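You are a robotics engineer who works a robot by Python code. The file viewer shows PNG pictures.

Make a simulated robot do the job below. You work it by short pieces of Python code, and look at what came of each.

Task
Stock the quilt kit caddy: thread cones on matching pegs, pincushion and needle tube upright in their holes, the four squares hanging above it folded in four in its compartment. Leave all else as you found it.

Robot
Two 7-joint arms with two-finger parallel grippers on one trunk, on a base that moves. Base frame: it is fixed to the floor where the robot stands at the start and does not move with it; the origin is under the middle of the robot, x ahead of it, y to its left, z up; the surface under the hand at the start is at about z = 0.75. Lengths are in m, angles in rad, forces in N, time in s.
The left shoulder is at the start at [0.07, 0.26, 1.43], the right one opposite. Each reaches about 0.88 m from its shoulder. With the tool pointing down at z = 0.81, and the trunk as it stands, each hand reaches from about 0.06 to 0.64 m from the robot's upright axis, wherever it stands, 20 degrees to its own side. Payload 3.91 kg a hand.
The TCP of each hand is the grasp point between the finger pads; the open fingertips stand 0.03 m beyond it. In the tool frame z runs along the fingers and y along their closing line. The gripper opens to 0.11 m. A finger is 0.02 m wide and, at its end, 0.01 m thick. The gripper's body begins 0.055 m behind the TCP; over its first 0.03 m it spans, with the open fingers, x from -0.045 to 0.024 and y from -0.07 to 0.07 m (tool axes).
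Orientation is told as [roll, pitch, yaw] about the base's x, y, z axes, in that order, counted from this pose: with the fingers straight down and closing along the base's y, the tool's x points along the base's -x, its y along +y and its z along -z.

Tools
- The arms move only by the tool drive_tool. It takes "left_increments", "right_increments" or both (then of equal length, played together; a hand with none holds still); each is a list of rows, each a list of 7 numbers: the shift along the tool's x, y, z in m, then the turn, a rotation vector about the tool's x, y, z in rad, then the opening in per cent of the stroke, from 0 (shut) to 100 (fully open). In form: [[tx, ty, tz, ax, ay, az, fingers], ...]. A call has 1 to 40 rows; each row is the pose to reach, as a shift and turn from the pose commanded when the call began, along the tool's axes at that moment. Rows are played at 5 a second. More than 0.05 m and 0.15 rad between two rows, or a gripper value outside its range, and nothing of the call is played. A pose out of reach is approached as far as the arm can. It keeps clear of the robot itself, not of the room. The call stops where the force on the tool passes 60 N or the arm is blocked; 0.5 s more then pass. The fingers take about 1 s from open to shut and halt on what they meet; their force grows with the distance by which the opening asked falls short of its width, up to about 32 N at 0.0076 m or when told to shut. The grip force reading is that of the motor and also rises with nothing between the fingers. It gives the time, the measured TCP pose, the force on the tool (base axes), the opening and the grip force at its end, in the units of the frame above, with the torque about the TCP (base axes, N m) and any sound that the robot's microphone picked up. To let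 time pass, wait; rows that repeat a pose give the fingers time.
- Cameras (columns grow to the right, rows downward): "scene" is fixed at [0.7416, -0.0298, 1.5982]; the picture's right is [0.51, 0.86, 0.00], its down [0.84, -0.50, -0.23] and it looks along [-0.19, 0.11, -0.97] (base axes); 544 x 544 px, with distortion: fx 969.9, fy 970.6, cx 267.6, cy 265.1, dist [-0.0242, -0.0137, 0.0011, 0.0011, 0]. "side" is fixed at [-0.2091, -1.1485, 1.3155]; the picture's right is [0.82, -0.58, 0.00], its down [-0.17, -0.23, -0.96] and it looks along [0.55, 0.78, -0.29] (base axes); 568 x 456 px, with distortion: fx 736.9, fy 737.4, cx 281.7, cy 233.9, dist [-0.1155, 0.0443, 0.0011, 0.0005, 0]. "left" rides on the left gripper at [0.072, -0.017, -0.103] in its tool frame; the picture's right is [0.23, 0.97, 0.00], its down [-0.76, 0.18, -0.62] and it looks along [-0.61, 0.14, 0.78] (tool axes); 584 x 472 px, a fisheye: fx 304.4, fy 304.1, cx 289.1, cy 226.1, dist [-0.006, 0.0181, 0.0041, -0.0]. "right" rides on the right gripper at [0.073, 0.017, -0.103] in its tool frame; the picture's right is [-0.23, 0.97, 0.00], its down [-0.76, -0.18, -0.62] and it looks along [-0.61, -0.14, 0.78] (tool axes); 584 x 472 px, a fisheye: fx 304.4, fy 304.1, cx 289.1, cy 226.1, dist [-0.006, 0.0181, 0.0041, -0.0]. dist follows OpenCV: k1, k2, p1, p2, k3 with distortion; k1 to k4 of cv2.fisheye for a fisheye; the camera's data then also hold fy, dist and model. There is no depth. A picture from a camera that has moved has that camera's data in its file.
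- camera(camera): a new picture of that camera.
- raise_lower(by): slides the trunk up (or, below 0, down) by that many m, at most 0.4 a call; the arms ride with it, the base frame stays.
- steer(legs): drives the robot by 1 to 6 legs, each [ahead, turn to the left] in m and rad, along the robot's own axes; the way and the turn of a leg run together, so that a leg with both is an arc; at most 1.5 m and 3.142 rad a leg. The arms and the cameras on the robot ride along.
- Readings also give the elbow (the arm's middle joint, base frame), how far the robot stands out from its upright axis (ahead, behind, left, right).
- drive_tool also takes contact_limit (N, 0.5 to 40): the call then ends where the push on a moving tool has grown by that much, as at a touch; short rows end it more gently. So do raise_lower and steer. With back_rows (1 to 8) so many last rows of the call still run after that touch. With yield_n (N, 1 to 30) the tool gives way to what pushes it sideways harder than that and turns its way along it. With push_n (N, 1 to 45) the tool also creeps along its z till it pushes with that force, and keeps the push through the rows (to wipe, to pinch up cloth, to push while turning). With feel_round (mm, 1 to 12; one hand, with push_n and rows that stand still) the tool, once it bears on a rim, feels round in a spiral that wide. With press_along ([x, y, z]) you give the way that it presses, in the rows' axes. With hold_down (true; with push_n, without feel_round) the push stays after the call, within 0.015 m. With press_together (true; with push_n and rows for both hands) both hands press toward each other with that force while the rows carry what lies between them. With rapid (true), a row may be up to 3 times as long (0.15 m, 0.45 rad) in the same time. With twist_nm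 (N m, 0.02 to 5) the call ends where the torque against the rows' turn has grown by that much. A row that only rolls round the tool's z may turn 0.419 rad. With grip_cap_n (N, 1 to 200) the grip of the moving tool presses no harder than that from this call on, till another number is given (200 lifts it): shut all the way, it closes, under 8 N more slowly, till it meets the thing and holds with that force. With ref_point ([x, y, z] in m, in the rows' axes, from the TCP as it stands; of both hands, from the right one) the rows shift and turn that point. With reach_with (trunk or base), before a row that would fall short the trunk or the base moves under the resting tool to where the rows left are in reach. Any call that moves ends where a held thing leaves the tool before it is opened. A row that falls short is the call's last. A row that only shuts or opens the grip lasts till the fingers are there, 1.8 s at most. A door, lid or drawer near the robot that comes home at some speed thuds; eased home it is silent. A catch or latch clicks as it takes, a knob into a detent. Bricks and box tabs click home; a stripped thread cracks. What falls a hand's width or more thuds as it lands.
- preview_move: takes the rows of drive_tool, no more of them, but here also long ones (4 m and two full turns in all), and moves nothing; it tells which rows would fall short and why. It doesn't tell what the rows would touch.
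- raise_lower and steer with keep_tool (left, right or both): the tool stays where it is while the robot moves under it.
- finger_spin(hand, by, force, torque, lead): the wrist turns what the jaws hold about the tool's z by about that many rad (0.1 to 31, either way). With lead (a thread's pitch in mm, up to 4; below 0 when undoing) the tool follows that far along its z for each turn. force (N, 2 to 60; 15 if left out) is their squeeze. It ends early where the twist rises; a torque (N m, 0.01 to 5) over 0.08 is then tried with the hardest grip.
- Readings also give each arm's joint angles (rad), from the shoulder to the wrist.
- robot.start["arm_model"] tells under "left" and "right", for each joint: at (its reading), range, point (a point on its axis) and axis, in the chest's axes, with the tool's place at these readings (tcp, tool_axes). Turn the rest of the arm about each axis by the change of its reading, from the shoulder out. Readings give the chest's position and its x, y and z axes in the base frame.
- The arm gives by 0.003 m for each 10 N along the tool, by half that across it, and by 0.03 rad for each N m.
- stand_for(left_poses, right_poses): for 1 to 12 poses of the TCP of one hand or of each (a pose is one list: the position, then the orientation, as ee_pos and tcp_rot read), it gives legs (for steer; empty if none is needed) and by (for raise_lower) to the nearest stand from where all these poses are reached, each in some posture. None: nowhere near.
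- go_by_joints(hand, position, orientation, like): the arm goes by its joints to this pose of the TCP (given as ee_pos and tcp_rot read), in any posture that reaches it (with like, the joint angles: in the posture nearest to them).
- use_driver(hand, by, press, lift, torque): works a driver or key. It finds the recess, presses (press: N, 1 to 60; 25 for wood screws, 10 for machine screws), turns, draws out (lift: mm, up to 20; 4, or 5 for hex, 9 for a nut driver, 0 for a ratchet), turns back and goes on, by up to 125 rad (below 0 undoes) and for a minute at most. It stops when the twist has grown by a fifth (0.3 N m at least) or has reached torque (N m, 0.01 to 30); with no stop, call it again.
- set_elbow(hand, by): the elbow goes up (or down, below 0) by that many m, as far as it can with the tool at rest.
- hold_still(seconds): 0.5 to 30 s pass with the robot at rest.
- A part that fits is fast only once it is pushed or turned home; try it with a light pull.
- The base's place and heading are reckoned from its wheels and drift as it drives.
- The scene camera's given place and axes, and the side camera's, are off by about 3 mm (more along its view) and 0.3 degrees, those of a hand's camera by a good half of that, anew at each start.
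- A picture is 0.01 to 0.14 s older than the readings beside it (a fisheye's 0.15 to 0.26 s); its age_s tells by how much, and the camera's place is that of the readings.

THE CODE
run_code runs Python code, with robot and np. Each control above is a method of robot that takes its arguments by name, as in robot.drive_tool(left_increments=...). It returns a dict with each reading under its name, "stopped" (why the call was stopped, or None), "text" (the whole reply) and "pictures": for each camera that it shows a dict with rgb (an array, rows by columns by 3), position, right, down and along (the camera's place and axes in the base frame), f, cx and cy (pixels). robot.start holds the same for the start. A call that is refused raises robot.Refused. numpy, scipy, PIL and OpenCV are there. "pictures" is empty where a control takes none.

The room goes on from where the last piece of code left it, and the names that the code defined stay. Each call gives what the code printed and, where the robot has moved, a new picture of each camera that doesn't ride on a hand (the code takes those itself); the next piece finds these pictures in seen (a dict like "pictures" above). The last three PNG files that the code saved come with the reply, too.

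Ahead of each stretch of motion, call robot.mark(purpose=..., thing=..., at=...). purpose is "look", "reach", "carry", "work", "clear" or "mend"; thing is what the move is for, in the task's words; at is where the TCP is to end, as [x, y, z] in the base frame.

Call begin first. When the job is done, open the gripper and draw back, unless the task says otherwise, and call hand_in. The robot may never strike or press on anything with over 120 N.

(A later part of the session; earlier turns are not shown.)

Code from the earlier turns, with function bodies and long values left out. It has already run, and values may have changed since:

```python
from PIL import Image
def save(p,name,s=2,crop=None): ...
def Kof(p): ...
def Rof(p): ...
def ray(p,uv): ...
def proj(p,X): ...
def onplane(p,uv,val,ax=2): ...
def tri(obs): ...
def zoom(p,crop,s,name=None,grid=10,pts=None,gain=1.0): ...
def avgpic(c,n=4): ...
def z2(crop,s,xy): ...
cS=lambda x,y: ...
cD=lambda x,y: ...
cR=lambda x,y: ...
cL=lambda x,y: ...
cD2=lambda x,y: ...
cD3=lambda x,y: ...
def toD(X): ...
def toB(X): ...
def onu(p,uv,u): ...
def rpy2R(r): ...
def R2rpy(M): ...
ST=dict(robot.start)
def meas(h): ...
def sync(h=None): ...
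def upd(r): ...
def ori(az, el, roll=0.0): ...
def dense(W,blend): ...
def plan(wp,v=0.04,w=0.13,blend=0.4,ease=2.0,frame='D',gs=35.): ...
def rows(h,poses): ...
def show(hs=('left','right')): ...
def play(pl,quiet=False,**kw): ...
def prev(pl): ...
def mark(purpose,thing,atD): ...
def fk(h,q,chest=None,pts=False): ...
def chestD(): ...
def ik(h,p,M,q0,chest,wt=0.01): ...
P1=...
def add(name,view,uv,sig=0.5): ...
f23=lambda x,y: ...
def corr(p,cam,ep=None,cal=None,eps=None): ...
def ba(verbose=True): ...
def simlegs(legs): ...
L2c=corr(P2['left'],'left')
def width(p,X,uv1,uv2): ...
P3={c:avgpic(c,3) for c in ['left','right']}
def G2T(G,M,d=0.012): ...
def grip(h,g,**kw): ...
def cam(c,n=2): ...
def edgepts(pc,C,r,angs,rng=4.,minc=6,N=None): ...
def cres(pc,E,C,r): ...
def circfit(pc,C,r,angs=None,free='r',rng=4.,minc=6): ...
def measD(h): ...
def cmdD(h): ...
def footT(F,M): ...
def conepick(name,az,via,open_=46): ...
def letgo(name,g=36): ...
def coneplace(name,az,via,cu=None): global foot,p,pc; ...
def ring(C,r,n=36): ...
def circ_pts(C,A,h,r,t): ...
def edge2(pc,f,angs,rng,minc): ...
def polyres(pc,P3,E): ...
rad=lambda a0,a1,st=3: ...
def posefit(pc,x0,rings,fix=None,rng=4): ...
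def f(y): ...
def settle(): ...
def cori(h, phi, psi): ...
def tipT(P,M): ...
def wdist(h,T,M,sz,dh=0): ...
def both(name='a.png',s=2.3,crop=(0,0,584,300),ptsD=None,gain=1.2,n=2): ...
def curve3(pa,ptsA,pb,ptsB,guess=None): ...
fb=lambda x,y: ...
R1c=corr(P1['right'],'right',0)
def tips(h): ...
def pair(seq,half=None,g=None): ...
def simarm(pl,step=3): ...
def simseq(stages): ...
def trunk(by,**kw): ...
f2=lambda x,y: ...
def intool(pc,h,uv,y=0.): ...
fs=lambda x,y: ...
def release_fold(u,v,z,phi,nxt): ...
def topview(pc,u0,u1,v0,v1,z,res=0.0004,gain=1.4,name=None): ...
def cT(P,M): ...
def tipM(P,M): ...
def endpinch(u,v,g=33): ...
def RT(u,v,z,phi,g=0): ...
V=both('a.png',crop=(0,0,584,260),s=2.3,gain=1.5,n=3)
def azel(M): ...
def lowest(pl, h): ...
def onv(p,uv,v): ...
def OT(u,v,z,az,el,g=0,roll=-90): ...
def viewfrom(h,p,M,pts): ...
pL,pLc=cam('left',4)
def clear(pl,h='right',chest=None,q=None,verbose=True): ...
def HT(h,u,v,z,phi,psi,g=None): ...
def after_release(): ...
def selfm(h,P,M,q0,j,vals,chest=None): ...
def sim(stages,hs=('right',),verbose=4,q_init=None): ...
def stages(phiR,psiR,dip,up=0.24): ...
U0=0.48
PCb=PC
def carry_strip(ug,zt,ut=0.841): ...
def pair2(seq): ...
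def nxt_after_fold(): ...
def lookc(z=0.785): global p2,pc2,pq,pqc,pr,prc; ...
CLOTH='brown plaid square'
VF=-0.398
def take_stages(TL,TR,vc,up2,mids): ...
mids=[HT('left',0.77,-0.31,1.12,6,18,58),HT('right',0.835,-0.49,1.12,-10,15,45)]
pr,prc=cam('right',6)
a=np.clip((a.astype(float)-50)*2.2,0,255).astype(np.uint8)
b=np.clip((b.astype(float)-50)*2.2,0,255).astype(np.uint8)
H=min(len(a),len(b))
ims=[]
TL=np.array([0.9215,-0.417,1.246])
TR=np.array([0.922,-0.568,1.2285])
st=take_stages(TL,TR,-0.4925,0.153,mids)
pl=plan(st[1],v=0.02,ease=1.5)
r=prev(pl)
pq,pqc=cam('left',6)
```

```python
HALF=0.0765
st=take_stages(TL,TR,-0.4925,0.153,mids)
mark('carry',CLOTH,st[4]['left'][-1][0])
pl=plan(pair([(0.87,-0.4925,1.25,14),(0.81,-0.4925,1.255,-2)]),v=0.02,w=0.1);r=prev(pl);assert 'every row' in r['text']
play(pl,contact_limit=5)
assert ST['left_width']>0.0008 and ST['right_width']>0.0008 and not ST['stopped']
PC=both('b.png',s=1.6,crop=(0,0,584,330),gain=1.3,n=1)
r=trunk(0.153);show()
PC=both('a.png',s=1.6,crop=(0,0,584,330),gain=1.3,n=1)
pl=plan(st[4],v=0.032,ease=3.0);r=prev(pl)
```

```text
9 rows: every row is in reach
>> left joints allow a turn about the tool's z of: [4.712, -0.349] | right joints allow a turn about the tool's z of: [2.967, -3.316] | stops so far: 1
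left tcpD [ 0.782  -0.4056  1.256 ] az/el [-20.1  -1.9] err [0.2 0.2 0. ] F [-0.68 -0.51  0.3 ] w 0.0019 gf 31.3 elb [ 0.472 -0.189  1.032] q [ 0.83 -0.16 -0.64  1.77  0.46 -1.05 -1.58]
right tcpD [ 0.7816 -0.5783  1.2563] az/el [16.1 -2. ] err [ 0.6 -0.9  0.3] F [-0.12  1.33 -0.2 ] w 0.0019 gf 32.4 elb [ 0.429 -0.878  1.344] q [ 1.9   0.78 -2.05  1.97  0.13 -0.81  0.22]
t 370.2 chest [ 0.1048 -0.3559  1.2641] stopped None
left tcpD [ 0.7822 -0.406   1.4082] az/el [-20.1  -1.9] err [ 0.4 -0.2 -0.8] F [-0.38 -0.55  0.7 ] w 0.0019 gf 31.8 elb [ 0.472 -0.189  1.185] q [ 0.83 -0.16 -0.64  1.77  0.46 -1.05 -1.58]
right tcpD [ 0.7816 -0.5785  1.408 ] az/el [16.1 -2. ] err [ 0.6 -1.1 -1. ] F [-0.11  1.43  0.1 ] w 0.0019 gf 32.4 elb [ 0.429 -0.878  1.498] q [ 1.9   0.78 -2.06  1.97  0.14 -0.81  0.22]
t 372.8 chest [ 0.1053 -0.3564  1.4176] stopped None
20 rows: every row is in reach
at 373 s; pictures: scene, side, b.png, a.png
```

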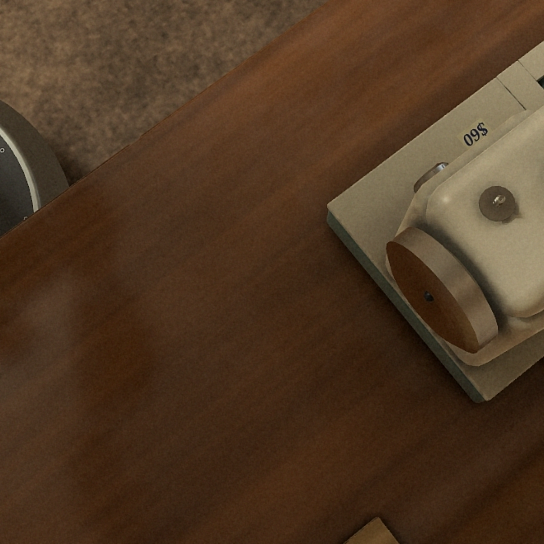

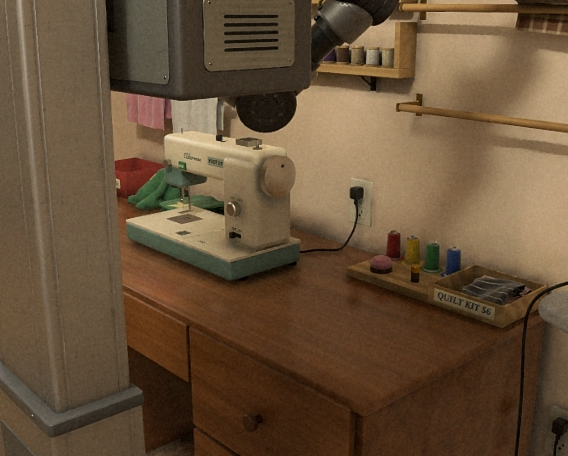

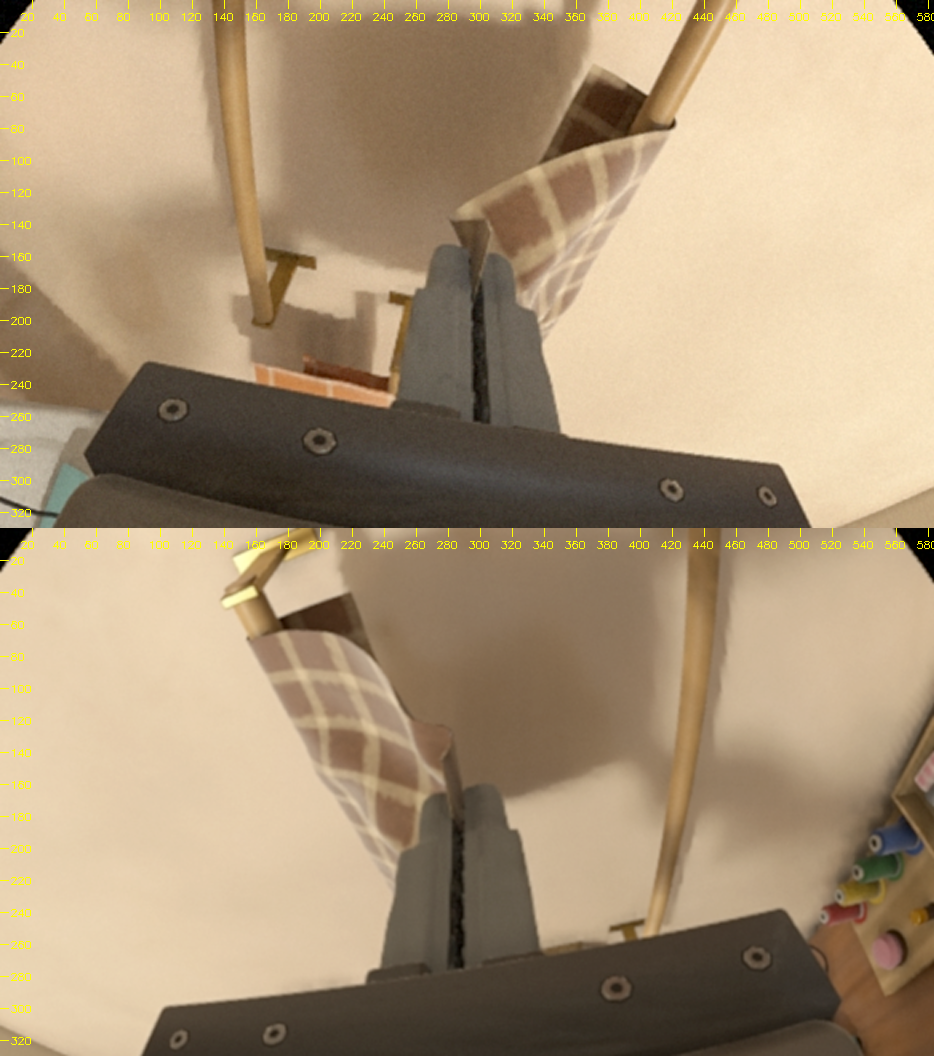

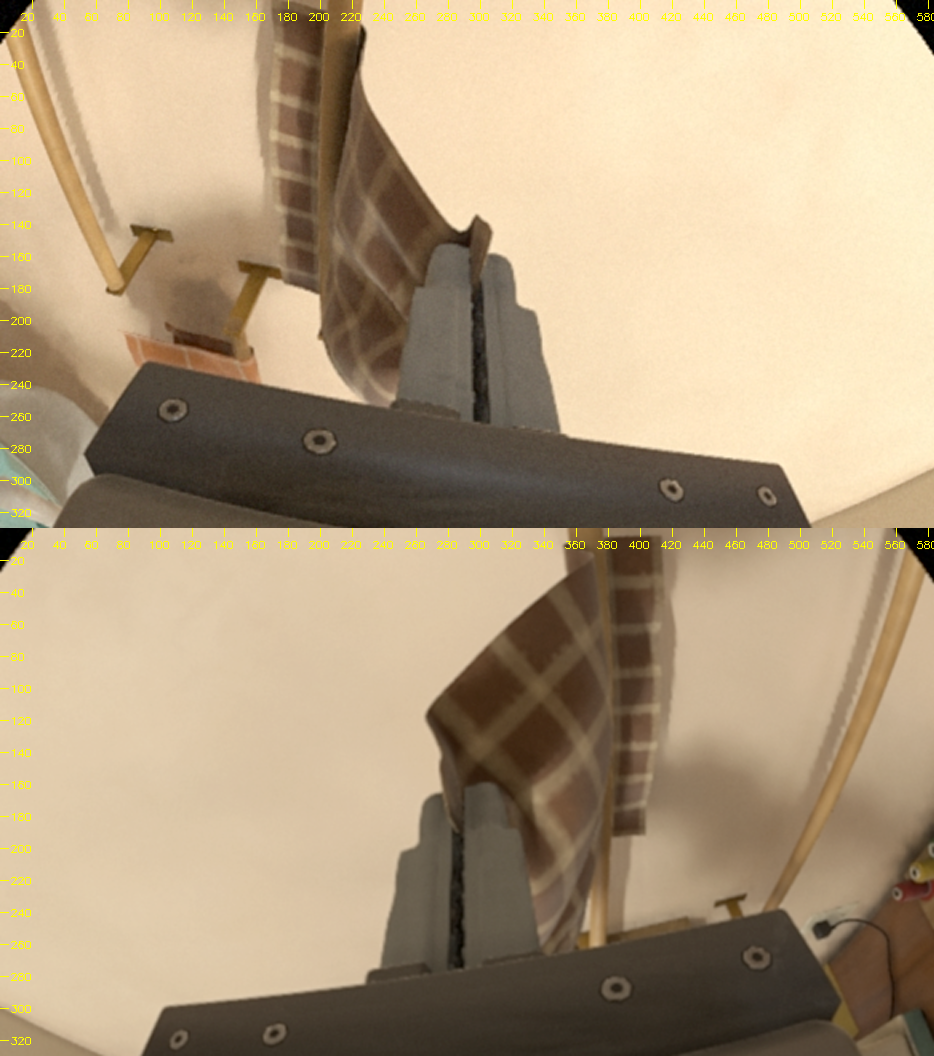

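```python
HALF=0.075;vc=-0.4925
for sq in([(0.76,vc,1.44,-6),(0.725,vc+0.005,1.43,-9),(0.70,vc+0.02,1.27,-15),(0.59,VF-0.02,1.05,-27)],[(0.77,vc,1.46,-4),(0.745,vc+0.005,1.45,-6),(0.72,vc+0.02,1.25,-14),(0.59,VF-0.02,1.05,-27)],[(0.77,vc,1.46,0),(0.75,vc+0.005,1.46,0),(0.73,vc+0.02,1.22,-12),(0.59,VF-0.02,1.04,-27)]):
    full=sq+[(U0+0.003,VF,0.99,-32)]
    pl=plan(pair(full),v=0.03,ease=3.0,blend=0.35);r=prev(pl)
    if 'every row' in r['text']: break
assert 'every row' in r['text'];print(sq)
n=6
part={h:pl[h][:n] for h in pl};print([toD(x[0]).round(3) for x in pl['left'][:10]])
```

```text
24 rows: every row is in reach
[(0.76, -0.4925, 1.44, -6), (0.725, -0.4875, 1.43, -9), (0.7, -0.4725, 1.27, -15), (0.59, -0.41800000000000004, 1.05, -27)]
[array([ 0.778, -0.406,  1.412]), array([ 0.766, -0.406,  1.42 ]), array([ 0.746, -0.407,  1.434]), array([ 0.718, -0.405,  1.44 ]), array([ 0.698, -0.401,  1.422]), array([ 0.691, -0.398,  1.393]), array([ 0.686, -0.396,  1.365]), array([ 0.682, -0.393,  1.336]), array([ 0.676, -0.39 ,  1.308]), array([ 0.668, -0.385,  1.28 ])]
at 373 s; pictures: scene, side
```

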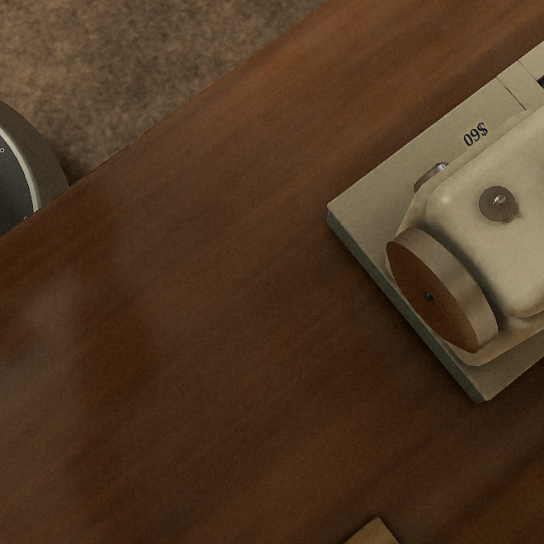

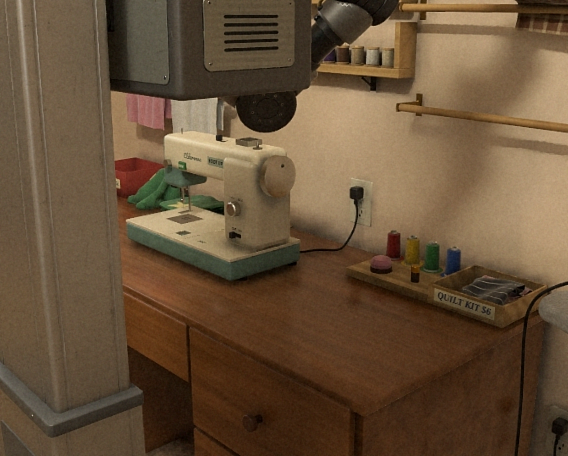

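```python
pl=plan(pair([(0.77,vc,1.445,-6),(0.735,vc+0.003,1.45,-8)]),v=0.02,ease=2.0);r=prev(pl);assert 'every row' in r['text']
play(pl);settle()
PC=both('a.png',s=1.6,crop=(0,0,584,330),gain=1.3,n=1)
pl=plan(pair([(0.705,vc+0.02,1.27,-15),(0.59,VF-0.02,1.05,-27),(U0+0.003,VF,0.99,-32)]),v=0.03,ease=3.0);r=prev(pl)
```

```text
7 rows: every row is in reach
>> left joints allow a turn about the tool's z of: [3.142, -4.712] | right joints allow a turn about the tool's z of: [2.269, -3.665] | stops so far: 1
left tcpD [ 0.7069 -0.4042  1.4539] az/el [-20.   -7.7] err [-0.2 -0.  -0. ] F [-0.43  0.56  0.2 ] w 0.0019 gf 32.5 elb [ 0.55  -0.116  1.315] q [ 1.27  0.07 -1.22  1.97  1.1  -1.55 -1.46]
right tcpD [ 0.7066 -0.5743  1.4541] az/el [16.4 -7.4] err [ 0.4 -1.5  0.1] F [-0.17  0.23 -0.2 ] w 0.0019 gf 31.8 elb [ 0.388 -0.887  1.563] q [ 2.18  0.83 -2.02  2.22 -0.4  -0.86  0.73]
t 375.1 chest [ 0.1048 -0.3564  1.4164] stopped None
22 rows: every row is in reach
at 376 s; pictures: scene, side, a.png
```

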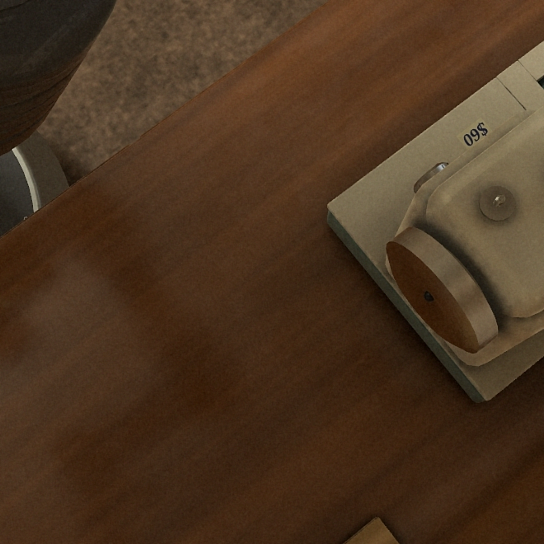

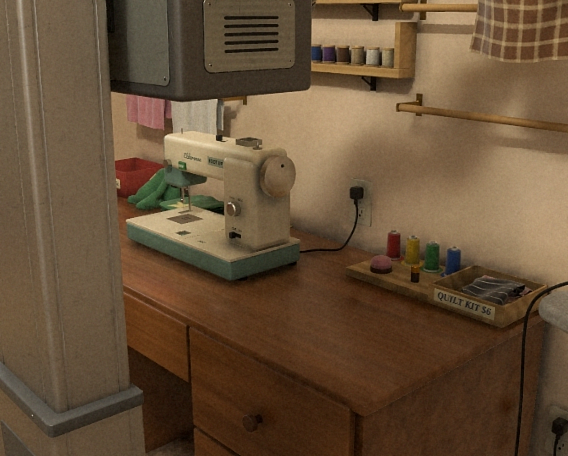

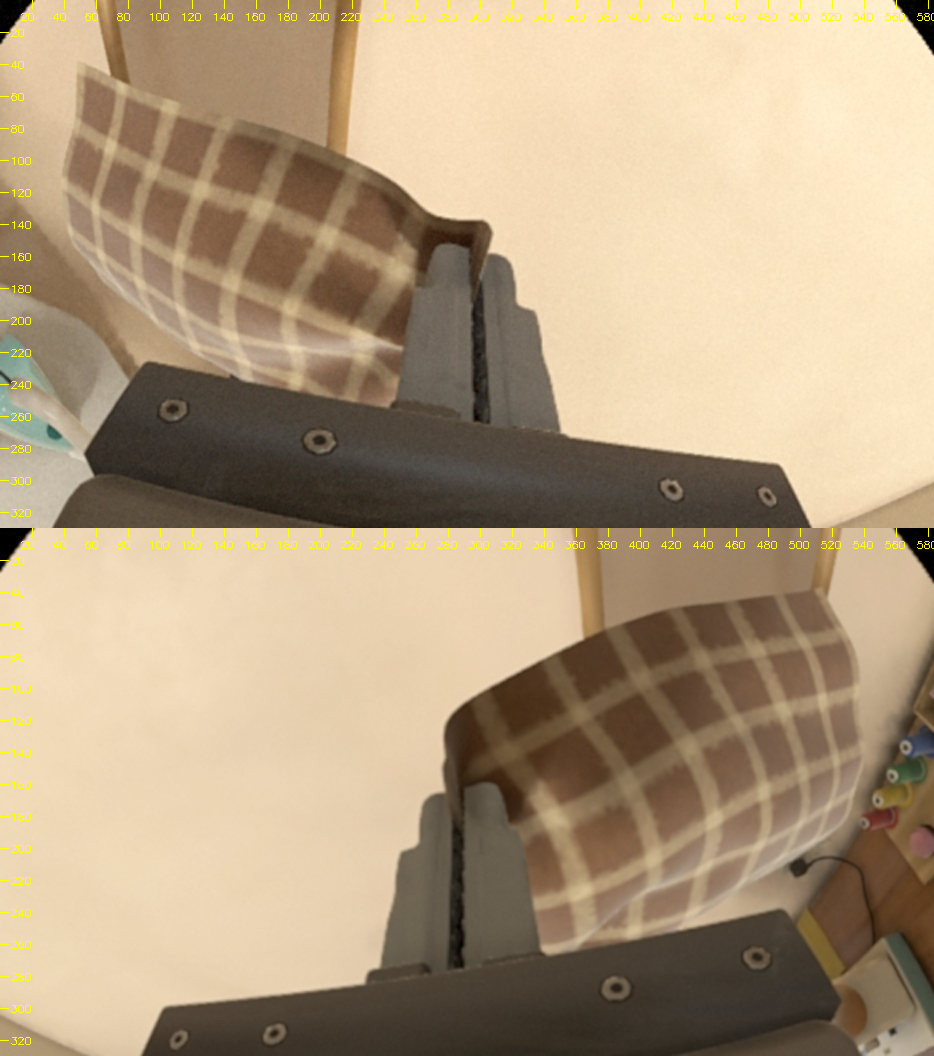

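```python
def pairp(seq):
    wp={'left':[],'right':[]}
    for u,v,z,phi,pl_,pr_ in seq:
        wp['left'].append(HT('left',u,v+HALF,z,phi,pl_));wp['right'].append(HT('right',u,v-HALF,z,phi,pr_))
    return wp
VF=-0.40
for pL_,pR_ in[(6,3),(9,4),(12,4)]:
    pl=plan(pairp([(0.705,vc+0.02,1.27,-15,19,15),(0.59,VF-0.02,1.05,-28,12,8),(U0+0.003,VF,0.99,-36,pL_,pR_)]),v=0.03,ease=3.0);r=prev(pl)
    if 'every row' in r['text']: break
assert 'every row' in r['text'];PSI={'left':pL_,'right':pR_};print(PSI)
play(pl);settle()
PC={};raw={}
for h in('left','right','side'): raw[h],PC[h]=cam(h,1)
a=zoom(raw['left'],(40,0,330,280),2.5,grid=20,gain=1.5);b=zoom(raw['right'],(260,0,550,280),2.5,grid=20,gain=1.5);c=zoom(raw['side'],(305,260,445,400),5,gain=1.5)
Image.fromarray(np.hstack([a,b])).save('a.png');Image.fromarray(c).save('b.png')
```

```text
22 rows: every row is in reach
{'left': 6, 'right': 3}
>> left joints allow a turn about the tool's z of: [0.349, -2.269] | right joints allow a turn about the tool's z of: [5.061, -0.873] | stops so far: 1
left tcpD [ 0.4587 -0.3218  1.0076] az/el [ -7.4 -35.7] err [-0.2  0.1  0.1] F [-0.5   0.78  0.4 ] w 0.0019 gf 32.0 elb [ 0.502 -0.079  1.21 ] q [ 1.04  0.15 -2.22  2.17 -0.16 -1.94  0.8 ]
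right tcpD [ 0.4594 -0.4785  1.007 ] az/el [  3.6 -35.6] err [ 0.8 -1.8 -0.6] F [ 0.14  0.28 -0.1 ] w 0.0019 gf 32.2 elb [ 0.089 -0.637  1.046] q [-0.24  0.12 -0.96  2.25  1.19 -0.74 -2.1 ]
t 381.9 chest [ 0.1046 -0.3561  1.4175] stopped None
at 383 s; pictures: scene, side, a.png, b.png
```

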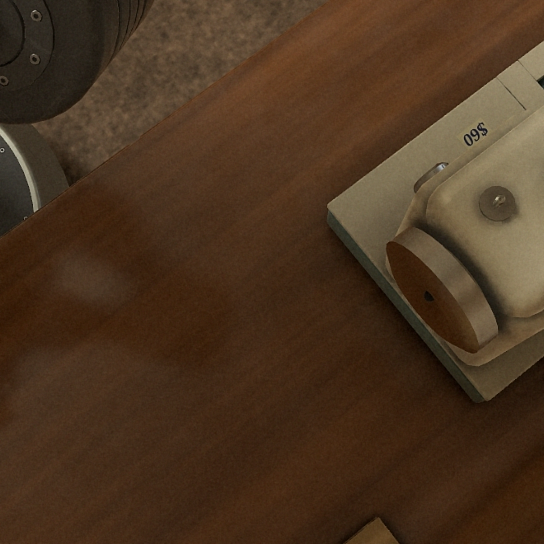

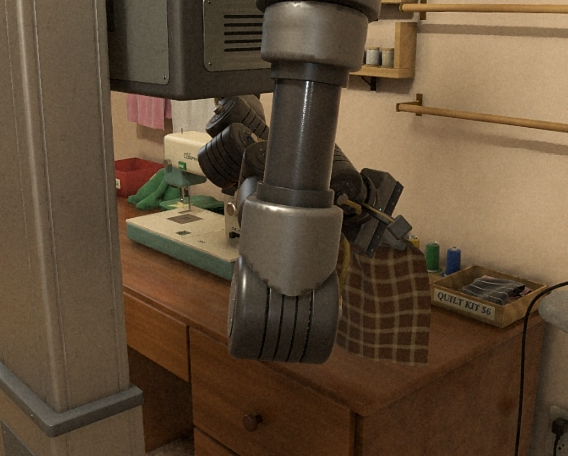

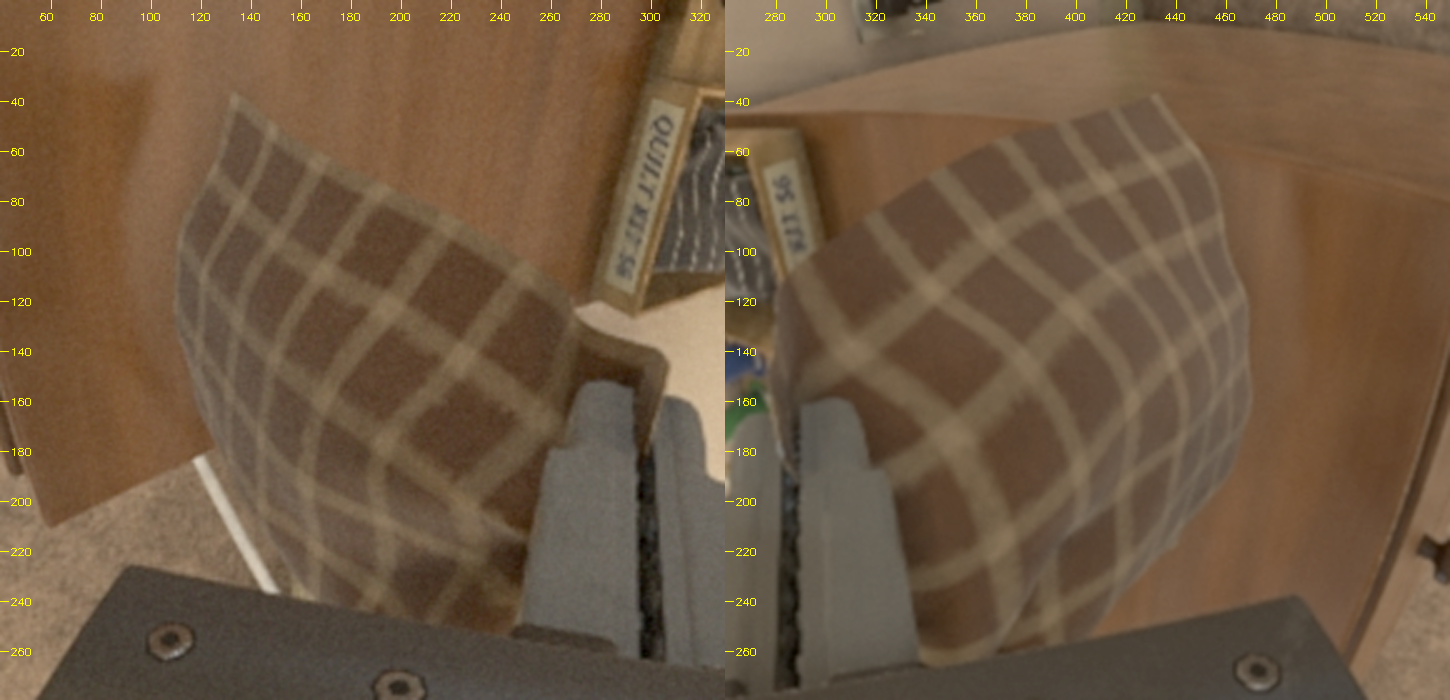

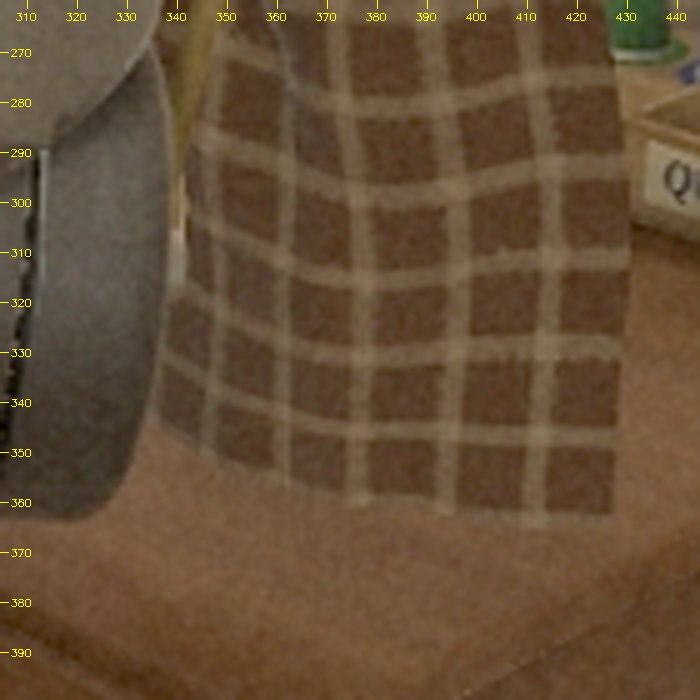

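```python
X,e=tri([(PC['right'],(433,37)),(PC['side'],(427.5,364.5))]);print('R',toD(X).round(4),e)
Se=[(337,344),(346,351),(361,357),(376,360.5),(393.5,362.5),(411.5,365),(427.5,364.5)]
print(curve3(PC['side'],Se,PC['right'],[(433,37),(449,60),(457,88),(468,118),(469,145),(470,167),(458,192),(440,218)]).round(3))
print([toD(onplane(PC['left'],(133,36),z)).round(3) for z in(0.77,0.78,0.79)])
for u_,phi in[(0.483,-48),(0.483,-56),(0.47,-50),(0.47,-58),(0.455,-50)]:
    print(u_,phi,end=' ');prev(plan(pair([(u_,VF,0.972,phi)]),v=0.02))
```

```text
R [ 0.5187 -0.5119  0.7887] [array([-0.7, -0.7]), array([-0.6,  0.1])]
[[ 0.483 -0.354  0.782  0.1  ]
 [ 0.477 -0.381  0.781  0.   ]
 [ 0.483 -0.408  0.778  0.1  ]
 [ 0.486 -0.437  0.781  0.2  ]
 [ 0.497 -0.463  0.783  0.1  ]
 [ 0.505 -0.492  0.786  0.1  ]
 [ 0.519 -0.512  0.789  0.7  ]]
[array([ 0.515, -0.301,  0.77 ]), array([ 0.51 , -0.299,  0.78 ]), array([ 0.505, -0.297,  0.79 ])]
0.483 -48 4 rows: every row is in reach
0.483 -56 5 rows: right hand would fall short: row 4, 5 (row 4: the arm would meet the robot's body; short by 0.005 m and 0.122 rad; another posture of the arm reaches the last pose; with reach_with the robot looks for a place from which the rows are in reach)
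0.47 -50 4 rows: every row is in reach
0.47 -58 5 rows: right hand would fall short: row 3, 4, 5 (row 3: the arm would meet the robot's body; short by 0.002 m and 0.052 rad; another posture of the arm reaches the last pose; with reach_with the robot looks for a place from which the rows are in reach)
0.455 -50 4 rows: every row is in reach
at 383 s; pictures: scene, side
```

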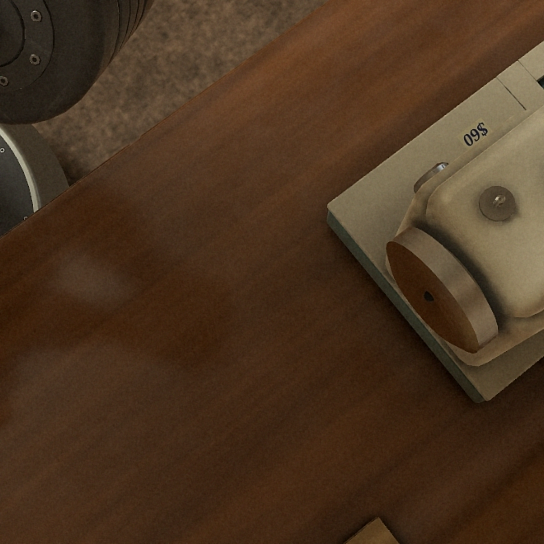

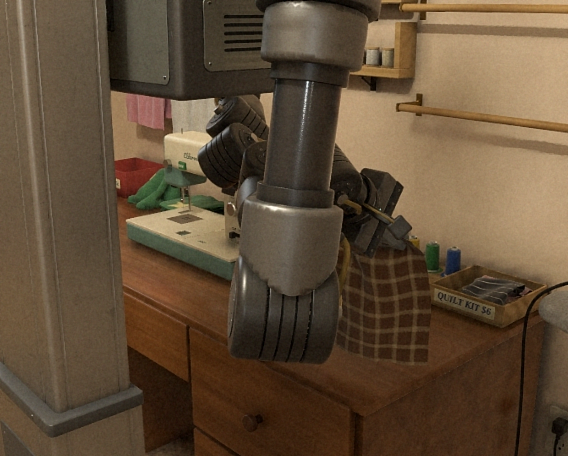

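```python
mark('work',CLOTH,pair([(0.524,VF,0.767,-47)])['left'][0][0])
VF=-0.398
pl=plan(pair([(0.464,VF,0.974,-47),(0.474,VF,0.961,-47),(0.518,VF,0.951,-46),(0.612,VF,0.855,-45)]),v=0.02,w=0.08,blend=0.4);r=prev(pl);assert 'every row' in r['text']
play(pl);settle()
PC=both('a.png',s=1.6,crop=(0,0,584,330),gain=1.5)
a=topview(PC['right'],0.43,0.65,-0.55,-0.25,0.752,res=0.0004,gain=1.6)
b=topview(PC['left'],0.43,0.65,-0.55,-0.25,0.752,res=0.0004,gain=1.6)
Image.fromarray(np.hstack([b,a])).save('b.png')
```

```text
14 rows: every row is in reach
>> left joints allow a turn about the tool's z of: [4.712, -4.538] | right joints allow a turn about the tool's z of: [0.698, -4.363] | stops so far: 1
left tcpD [ 0.591  -0.3198  0.8755] az/el [ -8.7 -44.9] err [ 0.   0.1 -0.6] F [-0.74  0.51  0.5 ] w 0.0019 gf 31.6 elb [ 0.486 -0.049  1.192] q [ 0.97  0.24 -2.12  1.58  0.01 -1.22  0.54]
right tcpD [ 0.5914 -0.4769  0.8765] az/el [  4.1 -44.8] err [ 0.9 -2.3  0.3] F [-0.33  0.55 -0.2 ] w 0.0019 gf 31.7 elb [ 0.182 -0.617  1.038] q [-0.02  0.04 -0.6   1.61  0.48 -0.8  -1.5 ]
t 386.6 chest [ 0.1045 -0.356   1.4174] stopped None
at 387 s; pictures: scene, side, a.png, b.png
```

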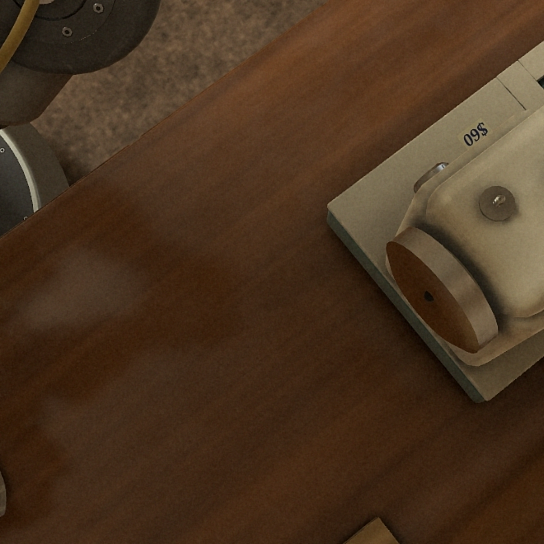

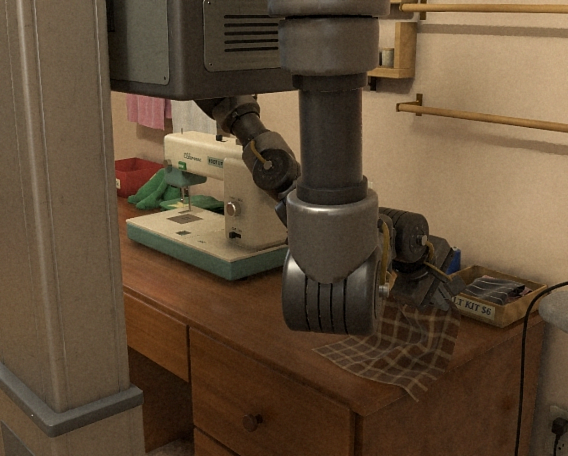

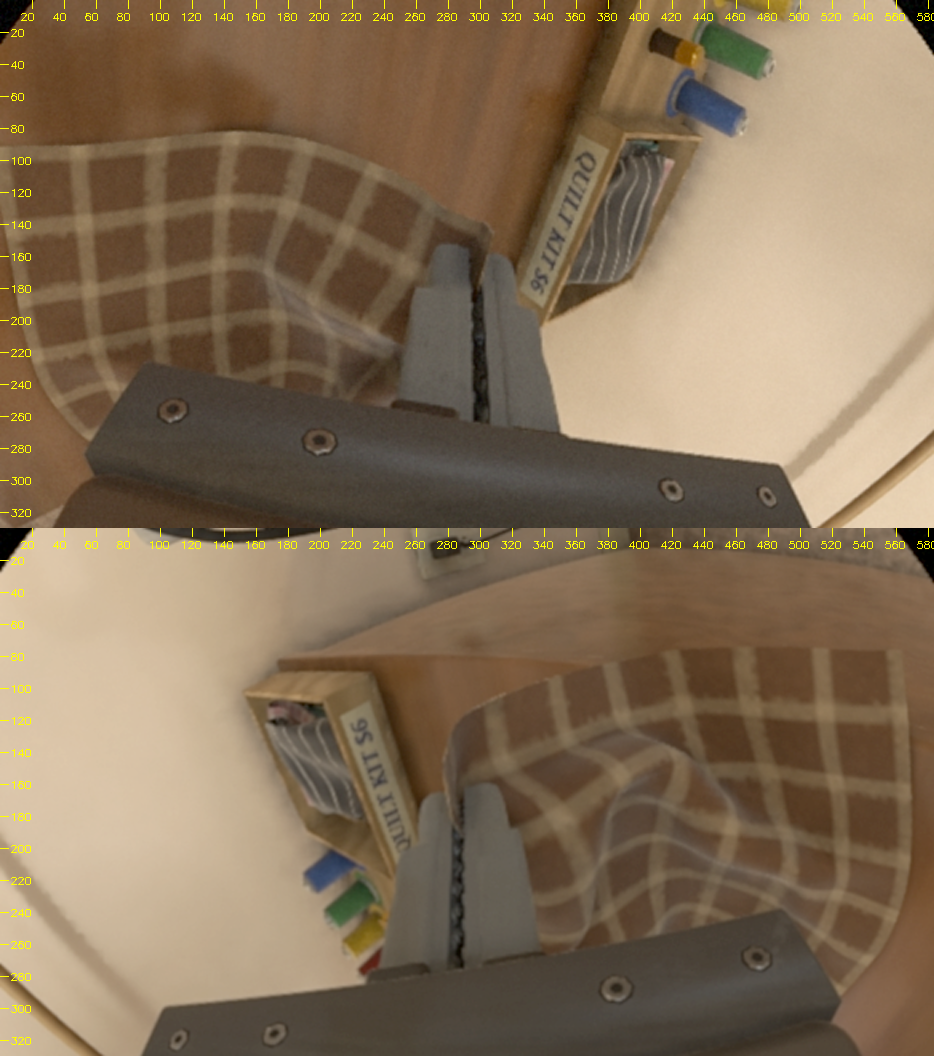

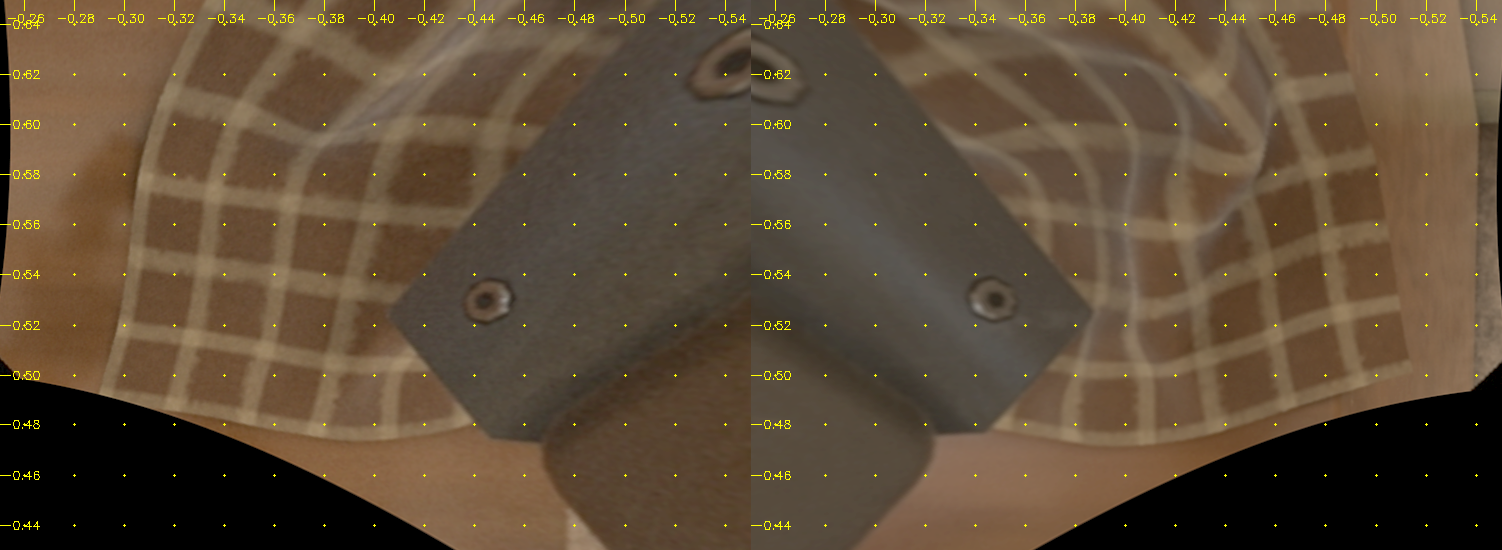

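```python
HALF=0.078
pl=plan(pair([(0.698,VF,0.776,-45)]),v=0.02);r=prev(pl);assert 'every row' in r['text'] and clear(pl)>0.02
play(pl)
p2,pc2=cam('side',2);zoom(p2,(290,280,490,420),5,'b.png',gain=1.5)
topview(pc2,0.43,0.73,-0.55,-0.25,0.752,res=0.0004,gain=1.6,name='a.png');
PC=both('c.png',s=1.6,crop=(0,0,584,330),gain=1.5)
```

```text
8 rows: every row is in reach
clear [0.126 0.118 0.109 0.102 0.097 0.093 0.091 0.088]
>> left joints allow a turn about the tool's z of: [4.189, -3.665] | right joints allow a turn about the tool's z of: [0.349, -4.014] | stops so far: 1
left tcpD [ 0.6765 -0.3172  0.7968] az/el [ -8.8 -44.9] err [-0.3 -0.4 -0.3] F [-0.82  0.62  0.6 ] w 0.0019 gf 32.2 elb [ 0.466 -0.104  1.162] q [ 0.87  0.09 -2.11  0.99  0.01 -0.8   0.55]
right tcpD [ 0.6773 -0.4793  0.7976] az/el [  4.2 -44.8] err [ 0.7 -1.6  0.4] F [-0.36  0.35 -0.2 ] w 0.0019 gf 31.5 elb [ 0.279 -0.59   1.057] q [ 0.23 -0.05 -0.51  1.02  0.26 -0.49 -1.31]
t 389.1 chest [ 0.1047 -0.3559  1.418 ] stopped None
at 389 s; pictures: scene, side, b.png, a.png, c.png
```

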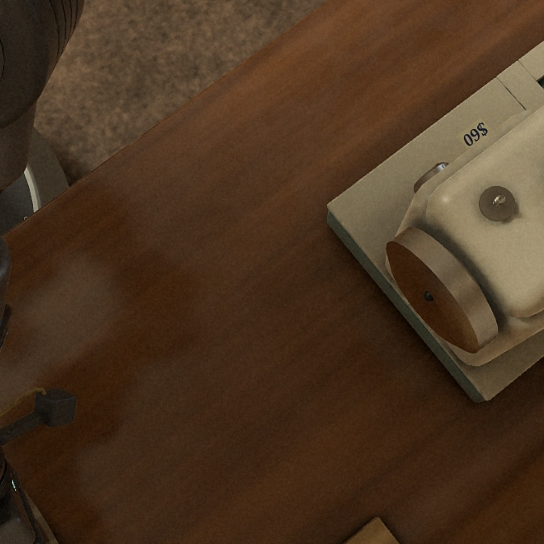

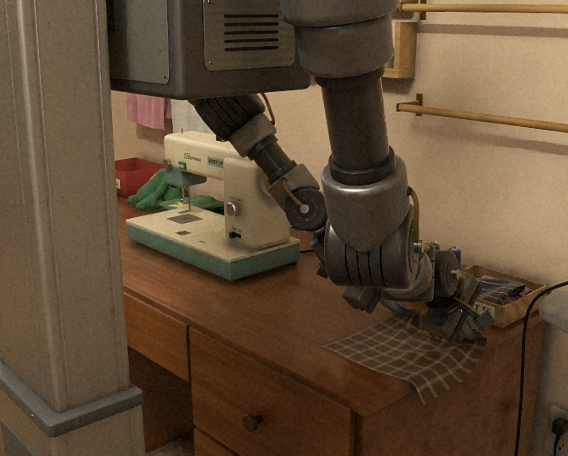

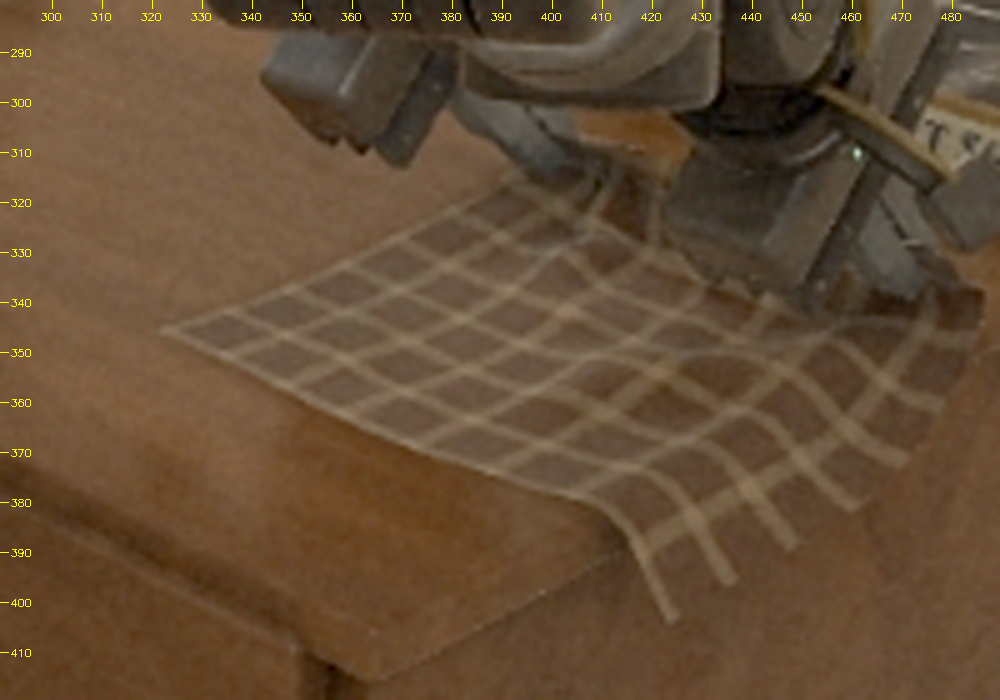

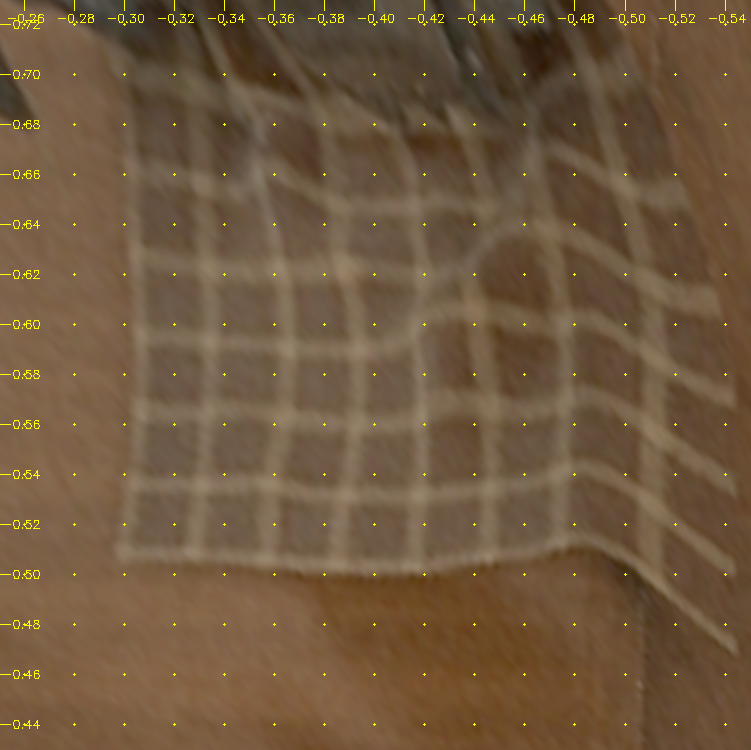

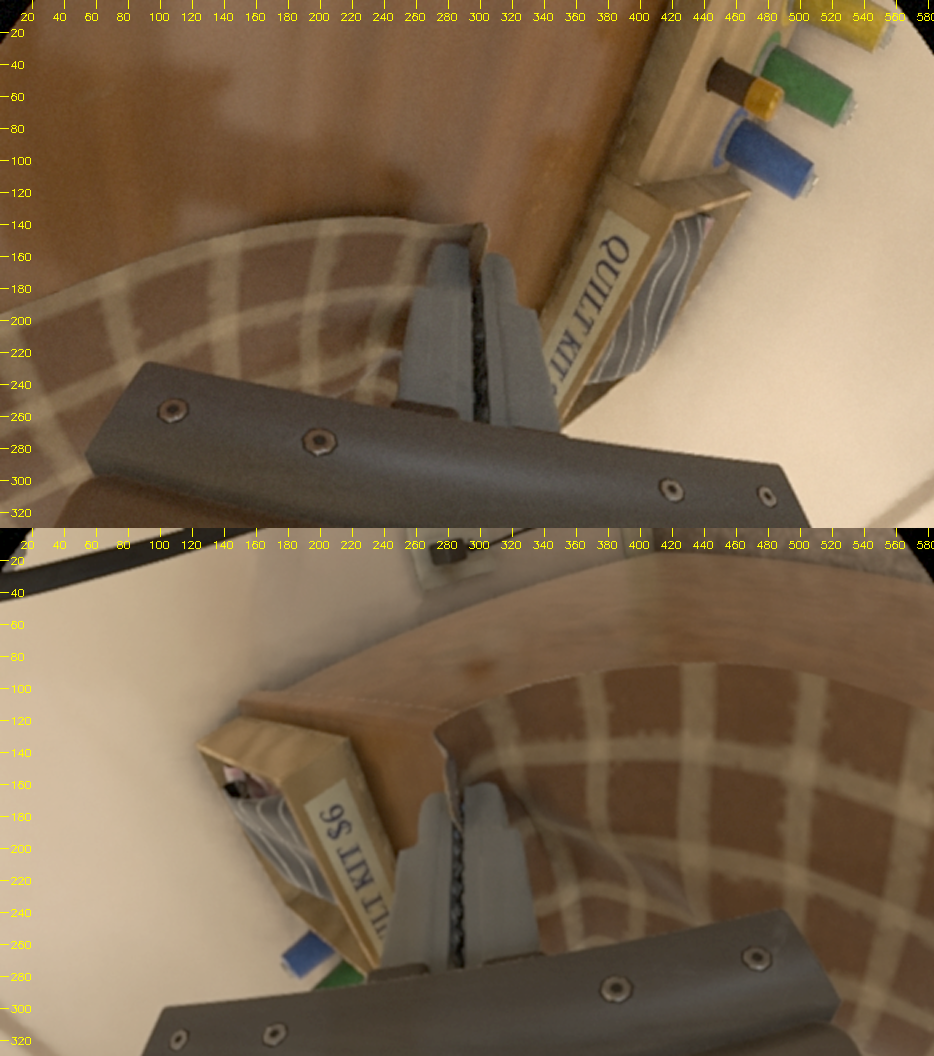

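```python
VF2=-0.401;UF=0.538
seq=[(0.668,VF,0.803,-45),(0.618,-0.399,0.853,-44),(0.573,VF2,0.822,-45),(0.546,VF2,0.787,-46),(UF,VF2,0.767,-46)]
pl=plan(pair(seq),v=0.022);r=prev(pl);assert 'every row' in r['text']
play(pl);settle()
PC=both('a.png',s=2.2,crop=(60,0,524,280),gain=1.5)
p2,pc2=cam('side',2);zoom(p2,(290,300,490,430),5,'b.png',gain=1.5);ps,psc=cam('scene')
a=topview(PC['right'],0.45,0.67,-0.55,-0.40,0.752,res=0.0003,gain=1.6)
b=topview(PC['left'],0.45,0.67,-0.40,-0.25,0.752,res=0.0003,gain=1.6)
Image.fromarray(np.hstack([b,a])).save('c.png')
```

```text
13 rows: every row is in reach
>> left joints allow a turn about the tool's z of: [4.363, -4.538] | right joints allow a turn about the tool's z of: [0.873, -3.665] | stops so far: 1
left tcpD [ 0.5177 -0.32    0.7883] az/el [ -8.4 -45.7] err [ 0.5 -0.1 -0.2] F [-0.85  0.42  0.5 ] w 0.0019 gf 31.9 elb [ 0.45  -0.094  1.146] q [ 0.83  0.1  -2.38  1.38  0.23 -1.21  0.61]
right tcpD [ 0.5176 -0.4829  0.7882] az/el [  4.1 -45.6] err [ 0.7 -2.3 -0.4] F [-0.16  0.32 -0.2 ] w 0.0019 gf 32.6 elb [ 0.135 -0.624  1.039] q [-0.14  0.07 -0.63  1.44  0.44 -0.53 -1.39]
t 392.1 chest [ 0.1047 -0.356   1.4178] stopped None
at 393 s; pictures: scene, side, a.png, b.png, c.png
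```

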